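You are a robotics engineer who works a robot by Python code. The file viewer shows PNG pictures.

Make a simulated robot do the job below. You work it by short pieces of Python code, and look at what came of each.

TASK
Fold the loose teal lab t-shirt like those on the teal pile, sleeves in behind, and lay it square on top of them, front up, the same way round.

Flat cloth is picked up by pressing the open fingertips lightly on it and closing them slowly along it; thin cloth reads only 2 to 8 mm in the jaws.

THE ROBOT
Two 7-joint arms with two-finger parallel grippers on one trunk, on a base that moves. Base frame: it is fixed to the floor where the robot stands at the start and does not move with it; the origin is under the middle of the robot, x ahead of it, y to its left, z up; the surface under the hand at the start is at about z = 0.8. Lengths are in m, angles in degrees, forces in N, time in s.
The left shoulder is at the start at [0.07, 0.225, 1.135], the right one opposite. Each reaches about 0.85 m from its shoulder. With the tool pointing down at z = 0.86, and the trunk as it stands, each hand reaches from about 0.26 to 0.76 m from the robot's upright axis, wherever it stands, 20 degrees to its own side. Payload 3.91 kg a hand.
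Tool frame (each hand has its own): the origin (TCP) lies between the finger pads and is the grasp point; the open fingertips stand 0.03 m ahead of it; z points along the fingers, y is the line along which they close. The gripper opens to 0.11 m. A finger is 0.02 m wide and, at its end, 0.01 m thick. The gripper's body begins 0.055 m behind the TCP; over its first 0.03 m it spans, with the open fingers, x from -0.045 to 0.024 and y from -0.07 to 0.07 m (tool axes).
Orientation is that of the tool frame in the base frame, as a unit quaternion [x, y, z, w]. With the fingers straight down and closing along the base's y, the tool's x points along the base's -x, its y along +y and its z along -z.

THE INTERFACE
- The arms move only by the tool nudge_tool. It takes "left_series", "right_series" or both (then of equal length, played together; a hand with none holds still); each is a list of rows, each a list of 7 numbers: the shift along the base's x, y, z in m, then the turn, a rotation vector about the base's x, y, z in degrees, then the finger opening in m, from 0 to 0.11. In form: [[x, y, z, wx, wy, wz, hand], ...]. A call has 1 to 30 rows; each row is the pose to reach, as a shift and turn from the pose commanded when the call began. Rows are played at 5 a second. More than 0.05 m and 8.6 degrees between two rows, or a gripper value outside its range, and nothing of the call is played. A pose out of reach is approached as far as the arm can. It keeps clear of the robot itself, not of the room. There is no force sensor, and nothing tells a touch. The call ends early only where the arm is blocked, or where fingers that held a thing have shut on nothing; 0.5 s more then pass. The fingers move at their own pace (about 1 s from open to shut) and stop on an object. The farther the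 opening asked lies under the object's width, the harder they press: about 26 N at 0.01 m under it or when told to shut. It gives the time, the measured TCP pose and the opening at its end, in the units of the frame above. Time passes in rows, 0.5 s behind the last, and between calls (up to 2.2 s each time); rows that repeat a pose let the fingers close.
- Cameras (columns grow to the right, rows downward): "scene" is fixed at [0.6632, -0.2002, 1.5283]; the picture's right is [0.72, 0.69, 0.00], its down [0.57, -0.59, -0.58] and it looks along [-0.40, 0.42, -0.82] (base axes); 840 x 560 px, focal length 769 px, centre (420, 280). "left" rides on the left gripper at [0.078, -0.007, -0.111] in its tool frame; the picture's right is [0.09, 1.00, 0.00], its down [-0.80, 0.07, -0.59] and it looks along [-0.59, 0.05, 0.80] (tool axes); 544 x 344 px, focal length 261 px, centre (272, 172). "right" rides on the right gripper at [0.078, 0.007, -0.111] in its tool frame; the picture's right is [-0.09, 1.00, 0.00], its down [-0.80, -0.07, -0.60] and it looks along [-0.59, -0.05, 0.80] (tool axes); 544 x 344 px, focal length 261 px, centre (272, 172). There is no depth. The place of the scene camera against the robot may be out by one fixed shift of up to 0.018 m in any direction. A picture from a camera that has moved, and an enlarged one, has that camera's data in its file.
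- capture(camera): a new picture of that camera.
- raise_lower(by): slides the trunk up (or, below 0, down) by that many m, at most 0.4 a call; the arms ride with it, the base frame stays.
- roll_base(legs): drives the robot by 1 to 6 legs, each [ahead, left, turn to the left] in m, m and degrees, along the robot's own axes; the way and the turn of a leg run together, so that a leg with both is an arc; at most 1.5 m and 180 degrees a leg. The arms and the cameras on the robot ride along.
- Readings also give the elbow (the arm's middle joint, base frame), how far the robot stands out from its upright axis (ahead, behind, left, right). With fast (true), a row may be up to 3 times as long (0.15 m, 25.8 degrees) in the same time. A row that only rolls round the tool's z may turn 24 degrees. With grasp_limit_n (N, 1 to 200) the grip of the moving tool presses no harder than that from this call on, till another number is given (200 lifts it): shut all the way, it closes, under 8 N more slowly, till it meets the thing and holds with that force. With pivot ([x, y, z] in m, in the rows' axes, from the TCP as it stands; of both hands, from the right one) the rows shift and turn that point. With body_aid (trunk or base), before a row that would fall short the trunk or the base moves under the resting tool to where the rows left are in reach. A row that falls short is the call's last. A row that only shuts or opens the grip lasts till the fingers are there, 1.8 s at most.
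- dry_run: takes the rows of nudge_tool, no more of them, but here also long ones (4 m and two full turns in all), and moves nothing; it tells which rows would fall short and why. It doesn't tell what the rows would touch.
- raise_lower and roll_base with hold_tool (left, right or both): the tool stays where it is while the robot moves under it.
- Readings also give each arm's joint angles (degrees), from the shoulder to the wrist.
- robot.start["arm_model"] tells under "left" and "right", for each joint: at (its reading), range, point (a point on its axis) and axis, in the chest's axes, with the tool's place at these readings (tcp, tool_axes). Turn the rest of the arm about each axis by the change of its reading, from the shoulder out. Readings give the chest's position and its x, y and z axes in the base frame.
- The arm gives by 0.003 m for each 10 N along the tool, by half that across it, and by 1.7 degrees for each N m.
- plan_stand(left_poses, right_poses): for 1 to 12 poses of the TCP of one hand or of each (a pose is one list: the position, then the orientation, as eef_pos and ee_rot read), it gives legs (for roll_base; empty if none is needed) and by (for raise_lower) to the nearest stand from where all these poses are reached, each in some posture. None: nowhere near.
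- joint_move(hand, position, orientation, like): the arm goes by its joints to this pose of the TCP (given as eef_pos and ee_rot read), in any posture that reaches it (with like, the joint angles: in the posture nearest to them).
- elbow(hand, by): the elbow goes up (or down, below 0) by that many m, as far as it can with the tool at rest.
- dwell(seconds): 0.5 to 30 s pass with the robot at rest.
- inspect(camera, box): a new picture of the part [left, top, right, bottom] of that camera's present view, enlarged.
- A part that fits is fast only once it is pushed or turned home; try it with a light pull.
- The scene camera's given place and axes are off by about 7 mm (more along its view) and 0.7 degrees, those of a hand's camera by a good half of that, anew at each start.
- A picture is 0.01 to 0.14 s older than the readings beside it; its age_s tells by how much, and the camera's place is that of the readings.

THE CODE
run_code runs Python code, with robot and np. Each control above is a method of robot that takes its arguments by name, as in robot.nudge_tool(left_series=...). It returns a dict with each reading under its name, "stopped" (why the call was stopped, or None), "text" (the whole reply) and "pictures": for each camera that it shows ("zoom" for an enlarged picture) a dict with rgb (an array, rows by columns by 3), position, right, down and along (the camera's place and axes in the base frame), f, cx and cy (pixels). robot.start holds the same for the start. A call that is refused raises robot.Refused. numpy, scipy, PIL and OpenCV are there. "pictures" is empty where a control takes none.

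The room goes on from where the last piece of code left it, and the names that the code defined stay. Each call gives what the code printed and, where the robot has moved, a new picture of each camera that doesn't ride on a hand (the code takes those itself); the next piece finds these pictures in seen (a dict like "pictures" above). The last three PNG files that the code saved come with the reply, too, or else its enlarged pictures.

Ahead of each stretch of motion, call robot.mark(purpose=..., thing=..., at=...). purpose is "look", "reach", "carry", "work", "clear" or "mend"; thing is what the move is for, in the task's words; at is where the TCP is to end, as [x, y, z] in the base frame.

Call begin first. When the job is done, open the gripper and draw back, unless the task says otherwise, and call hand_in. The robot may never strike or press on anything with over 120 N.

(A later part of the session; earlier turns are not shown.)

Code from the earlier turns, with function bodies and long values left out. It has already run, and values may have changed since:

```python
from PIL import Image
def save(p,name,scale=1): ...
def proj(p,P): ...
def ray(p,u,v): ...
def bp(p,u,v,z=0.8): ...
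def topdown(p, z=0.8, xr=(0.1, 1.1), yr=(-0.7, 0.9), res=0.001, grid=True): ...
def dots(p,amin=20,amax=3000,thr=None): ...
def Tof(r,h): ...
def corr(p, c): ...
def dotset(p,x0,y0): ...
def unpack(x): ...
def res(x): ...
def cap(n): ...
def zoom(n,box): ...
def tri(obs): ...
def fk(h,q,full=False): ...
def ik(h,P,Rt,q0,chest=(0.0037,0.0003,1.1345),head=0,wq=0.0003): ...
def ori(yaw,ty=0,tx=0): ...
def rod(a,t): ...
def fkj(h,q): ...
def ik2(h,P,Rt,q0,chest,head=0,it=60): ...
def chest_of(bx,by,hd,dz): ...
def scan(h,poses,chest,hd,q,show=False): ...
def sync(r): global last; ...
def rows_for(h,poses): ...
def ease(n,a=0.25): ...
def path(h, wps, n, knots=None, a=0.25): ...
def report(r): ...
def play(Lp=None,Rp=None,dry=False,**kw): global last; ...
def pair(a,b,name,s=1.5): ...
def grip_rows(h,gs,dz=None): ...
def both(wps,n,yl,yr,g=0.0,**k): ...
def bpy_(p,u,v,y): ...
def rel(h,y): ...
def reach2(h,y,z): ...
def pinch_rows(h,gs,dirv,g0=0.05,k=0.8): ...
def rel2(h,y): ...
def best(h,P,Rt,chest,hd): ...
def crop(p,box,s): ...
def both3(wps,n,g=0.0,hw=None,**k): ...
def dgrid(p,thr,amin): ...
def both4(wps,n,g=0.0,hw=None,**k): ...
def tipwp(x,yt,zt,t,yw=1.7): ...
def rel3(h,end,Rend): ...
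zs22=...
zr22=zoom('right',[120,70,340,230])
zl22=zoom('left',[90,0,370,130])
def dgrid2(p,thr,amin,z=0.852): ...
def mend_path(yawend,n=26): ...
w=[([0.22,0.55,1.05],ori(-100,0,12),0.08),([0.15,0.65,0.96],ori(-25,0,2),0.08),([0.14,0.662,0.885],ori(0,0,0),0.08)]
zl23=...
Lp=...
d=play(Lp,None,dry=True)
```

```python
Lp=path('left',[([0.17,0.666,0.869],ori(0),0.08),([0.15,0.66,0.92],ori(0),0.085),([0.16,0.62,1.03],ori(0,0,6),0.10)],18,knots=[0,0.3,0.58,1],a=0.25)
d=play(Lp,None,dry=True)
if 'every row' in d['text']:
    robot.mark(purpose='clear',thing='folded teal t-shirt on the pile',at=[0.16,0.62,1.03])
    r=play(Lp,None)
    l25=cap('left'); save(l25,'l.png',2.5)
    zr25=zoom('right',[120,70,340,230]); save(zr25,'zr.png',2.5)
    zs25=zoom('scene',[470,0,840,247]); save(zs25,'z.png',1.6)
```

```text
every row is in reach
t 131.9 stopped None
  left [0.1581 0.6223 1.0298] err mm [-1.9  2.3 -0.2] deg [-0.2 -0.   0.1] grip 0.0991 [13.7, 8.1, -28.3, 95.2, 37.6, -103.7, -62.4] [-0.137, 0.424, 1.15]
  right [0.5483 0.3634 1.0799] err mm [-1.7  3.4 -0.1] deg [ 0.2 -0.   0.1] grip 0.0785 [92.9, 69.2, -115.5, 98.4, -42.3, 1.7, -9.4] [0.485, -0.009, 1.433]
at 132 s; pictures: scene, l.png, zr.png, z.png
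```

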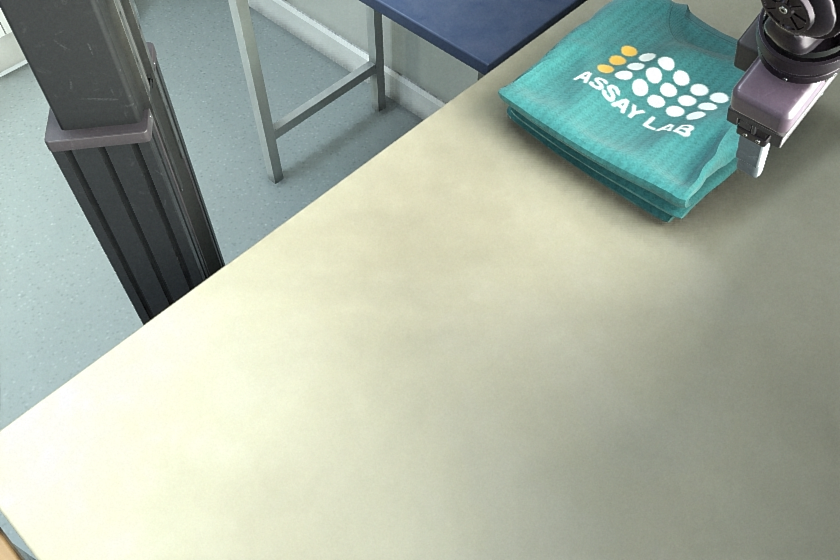

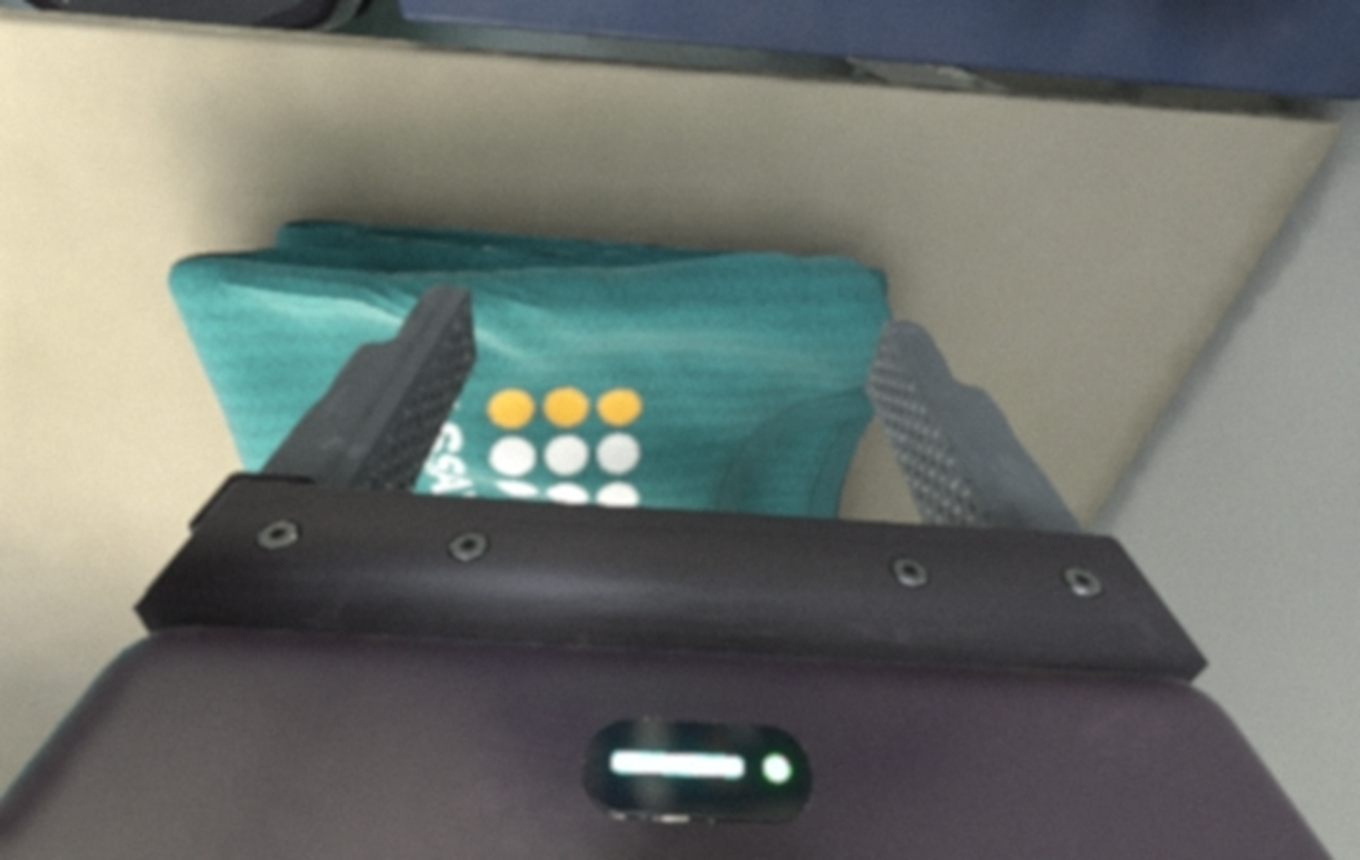

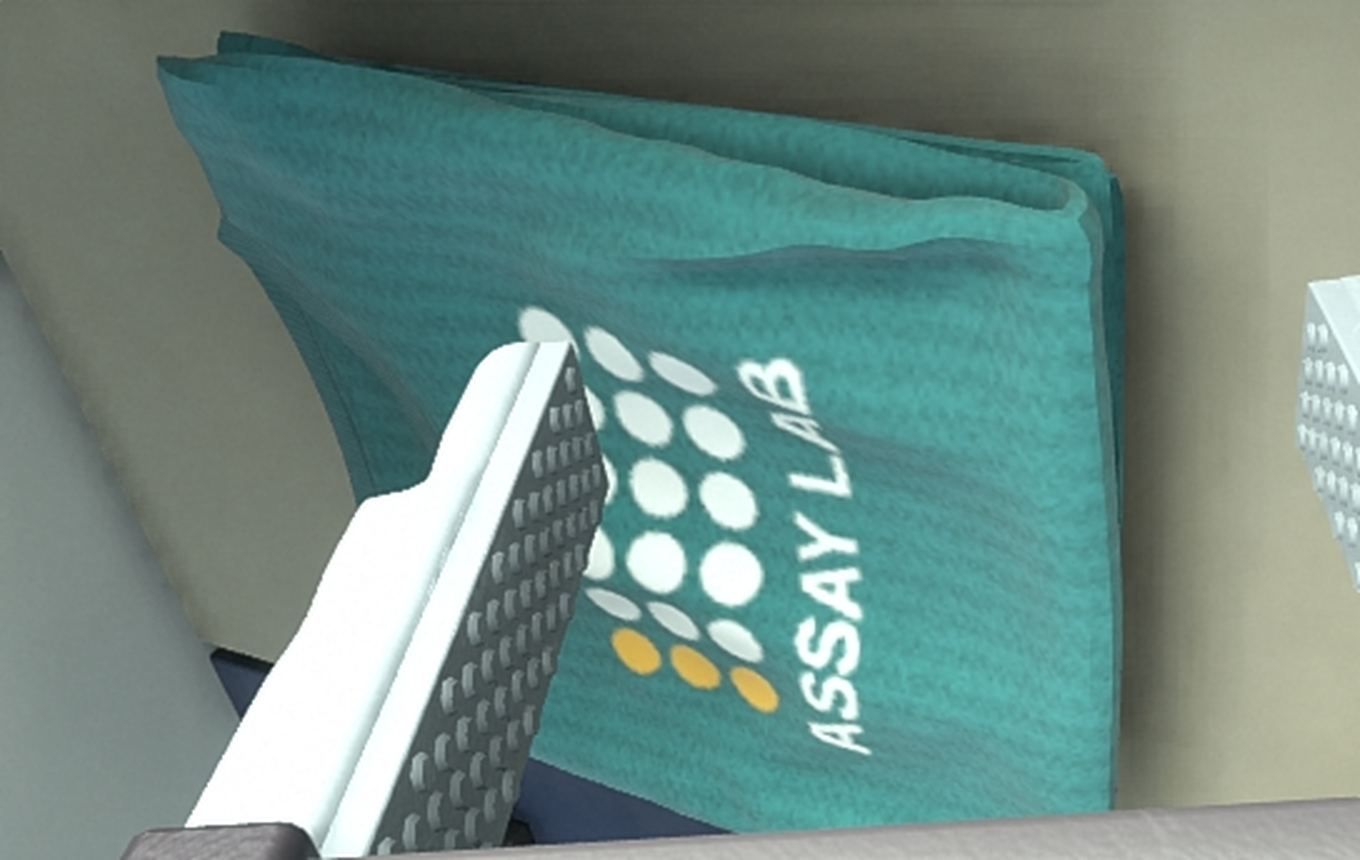

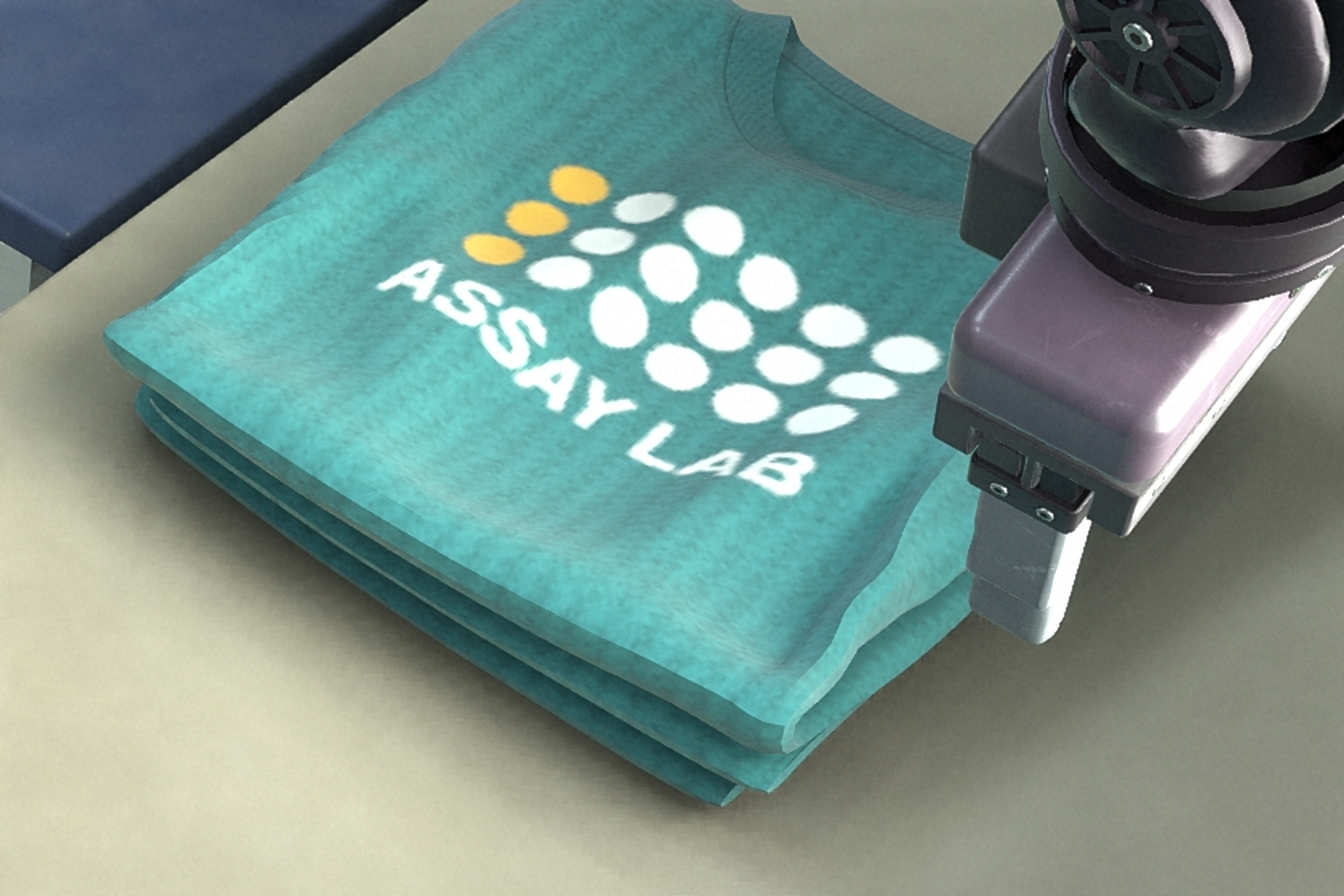

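```python
zl25=zoom('left',[50,70,390,220])
def at(p,u,v,z,s): return np.round(bp(p,u/s,v/s,z),3)[:2].tolist()
print('pile top corner before/after',at(zs22,788,781,0.824,1.6),at(zs25,767,792,0.824,1.6))
print('pile bottom corner before/after',at(zs22,733,798,0.805,1.6),at(zs25,724,805,0.805,1.6))
print('pile bottom near corner',at(zs22,131,412,0.81,1.6),at(zs25,135,410,0.81,1.6))
print('far shoulder before/after',at(zr22,153,90,0.865,2.5),at(zr25,157,57,0.865,2.5))
print('far hem before/after',at(zr22,218,64,0.84,2.5),at(zr25,220,32,0.84,2.5))
print('near edge, scene',[at(zs25,u,v,0.852,1.6) for u,v in ((515,2),(440,60),(380,103),(300,175),(215,250),(105,332))])
print('near edge, left',[at(l25,u,v,0.848,2.5) for u,v in ((180,262),(300,264),(450,273),(600,268),(700,259),(780,253),(860,262))])
A=dgrid2(zs25,170,300,0.86); B=dgrid2(zr25,140,60,0.86); Cc=dgrid2(zl25,170,60,0.86); pts=[]
for k,(u,v,P) in A.items():
    obs=[(zs25,u,v)]
    for p,Dd in ((zr25,B),(zl25,Cc)):
        c=[(np.linalg.norm(Q-P),uu,vv) for uu,vv,Q in Dd.values()]
        if c and min(c)[0]<0.012: obs.append((p,)+min(c)[1:])
    if len(obs)>1: pts.append(tri(obs)[0])
print(np.round(sorted(pts,key=lambda p:(round(p[0],2),p[1])),3).tolist())
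ims=[topdown(p,z=0.855,xr=(0.15,0.55),yr=(0.38,0.85),res=0.0008) for p in (zs25,zr25,zl25)]
Image.fromarray(np.hstack([np.array(i) for i in ims])).save('t.png')
```

```text
pile top corner before/after [0.486, 0.444] [0.483, 0.435]
pile bottom corner before/after [0.472, 0.443] [0.471, 0.438]
pile bottom near corner [0.208, 0.444] [0.208, 0.446]
far shoulder before/after [0.492, 0.752] [0.503, 0.744]
far hem before/after [0.492, 0.749] [0.503, 0.742]
near edge, scene [[0.194, 0.695], [0.194, 0.644], [0.193, 0.606], [0.198, 0.55], [0.202, 0.494], [0.201, 0.432]]
near edge, left [[0.21, 0.425], [0.208, 0.474], [0.21, 0.539], [0.204, 0.607], [0.198, 0.654], [0.193, 0.692], [0.195, 0.733]]
[[0.277, 0.561, 0.858], [0.279, 0.587, 0.858], [0.279, 0.613, 0.858], [0.305, 0.617, 0.86], [0.306, 0.561, 0.863], [0.306, 0.589, 0.861], [0.332, 0.562, 0.858], [0.333, 0.59, 0.862], [0.334, 0.619, 0.862], [0.359, 0.559, 0.852], [0.36, 0.587, 0.854], [0.387, 0.56, 0.852], [0.388, 0.587, 0.853], [0.414, 0.561, 0.861], [0.415, 0.589, 0.858]]
at 132 s; pictures: t.png
```

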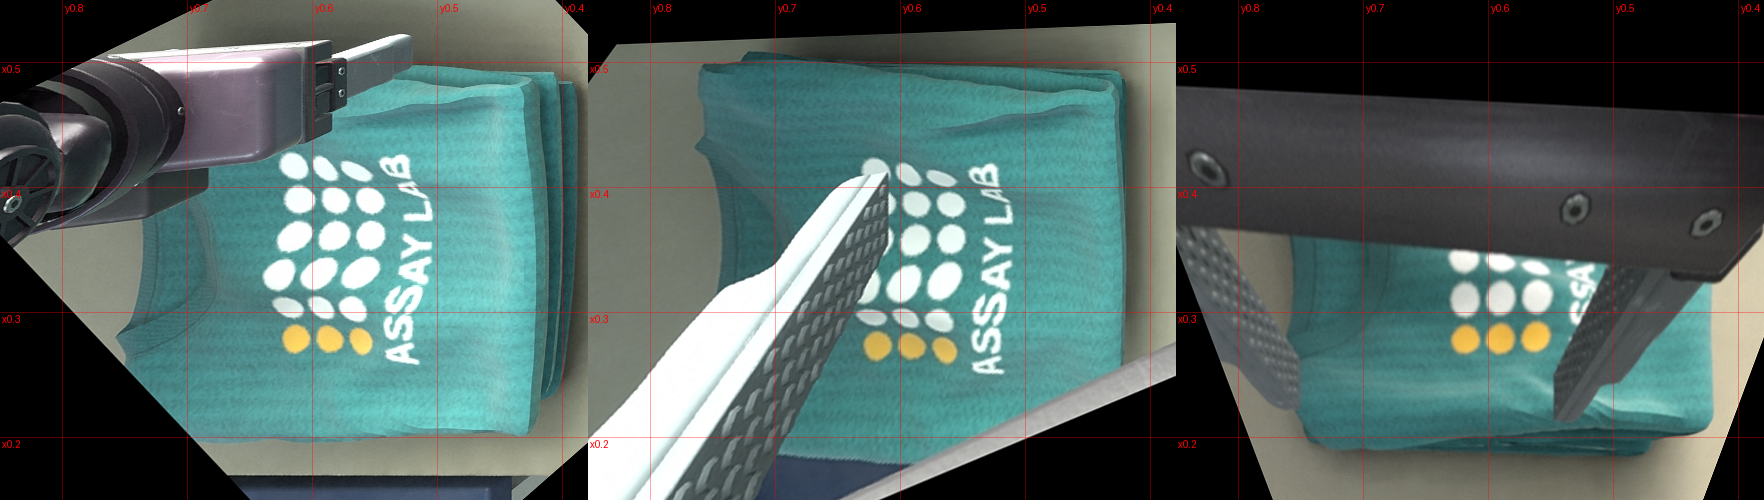

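Request:
hand_in()

```text
Handed in.
```

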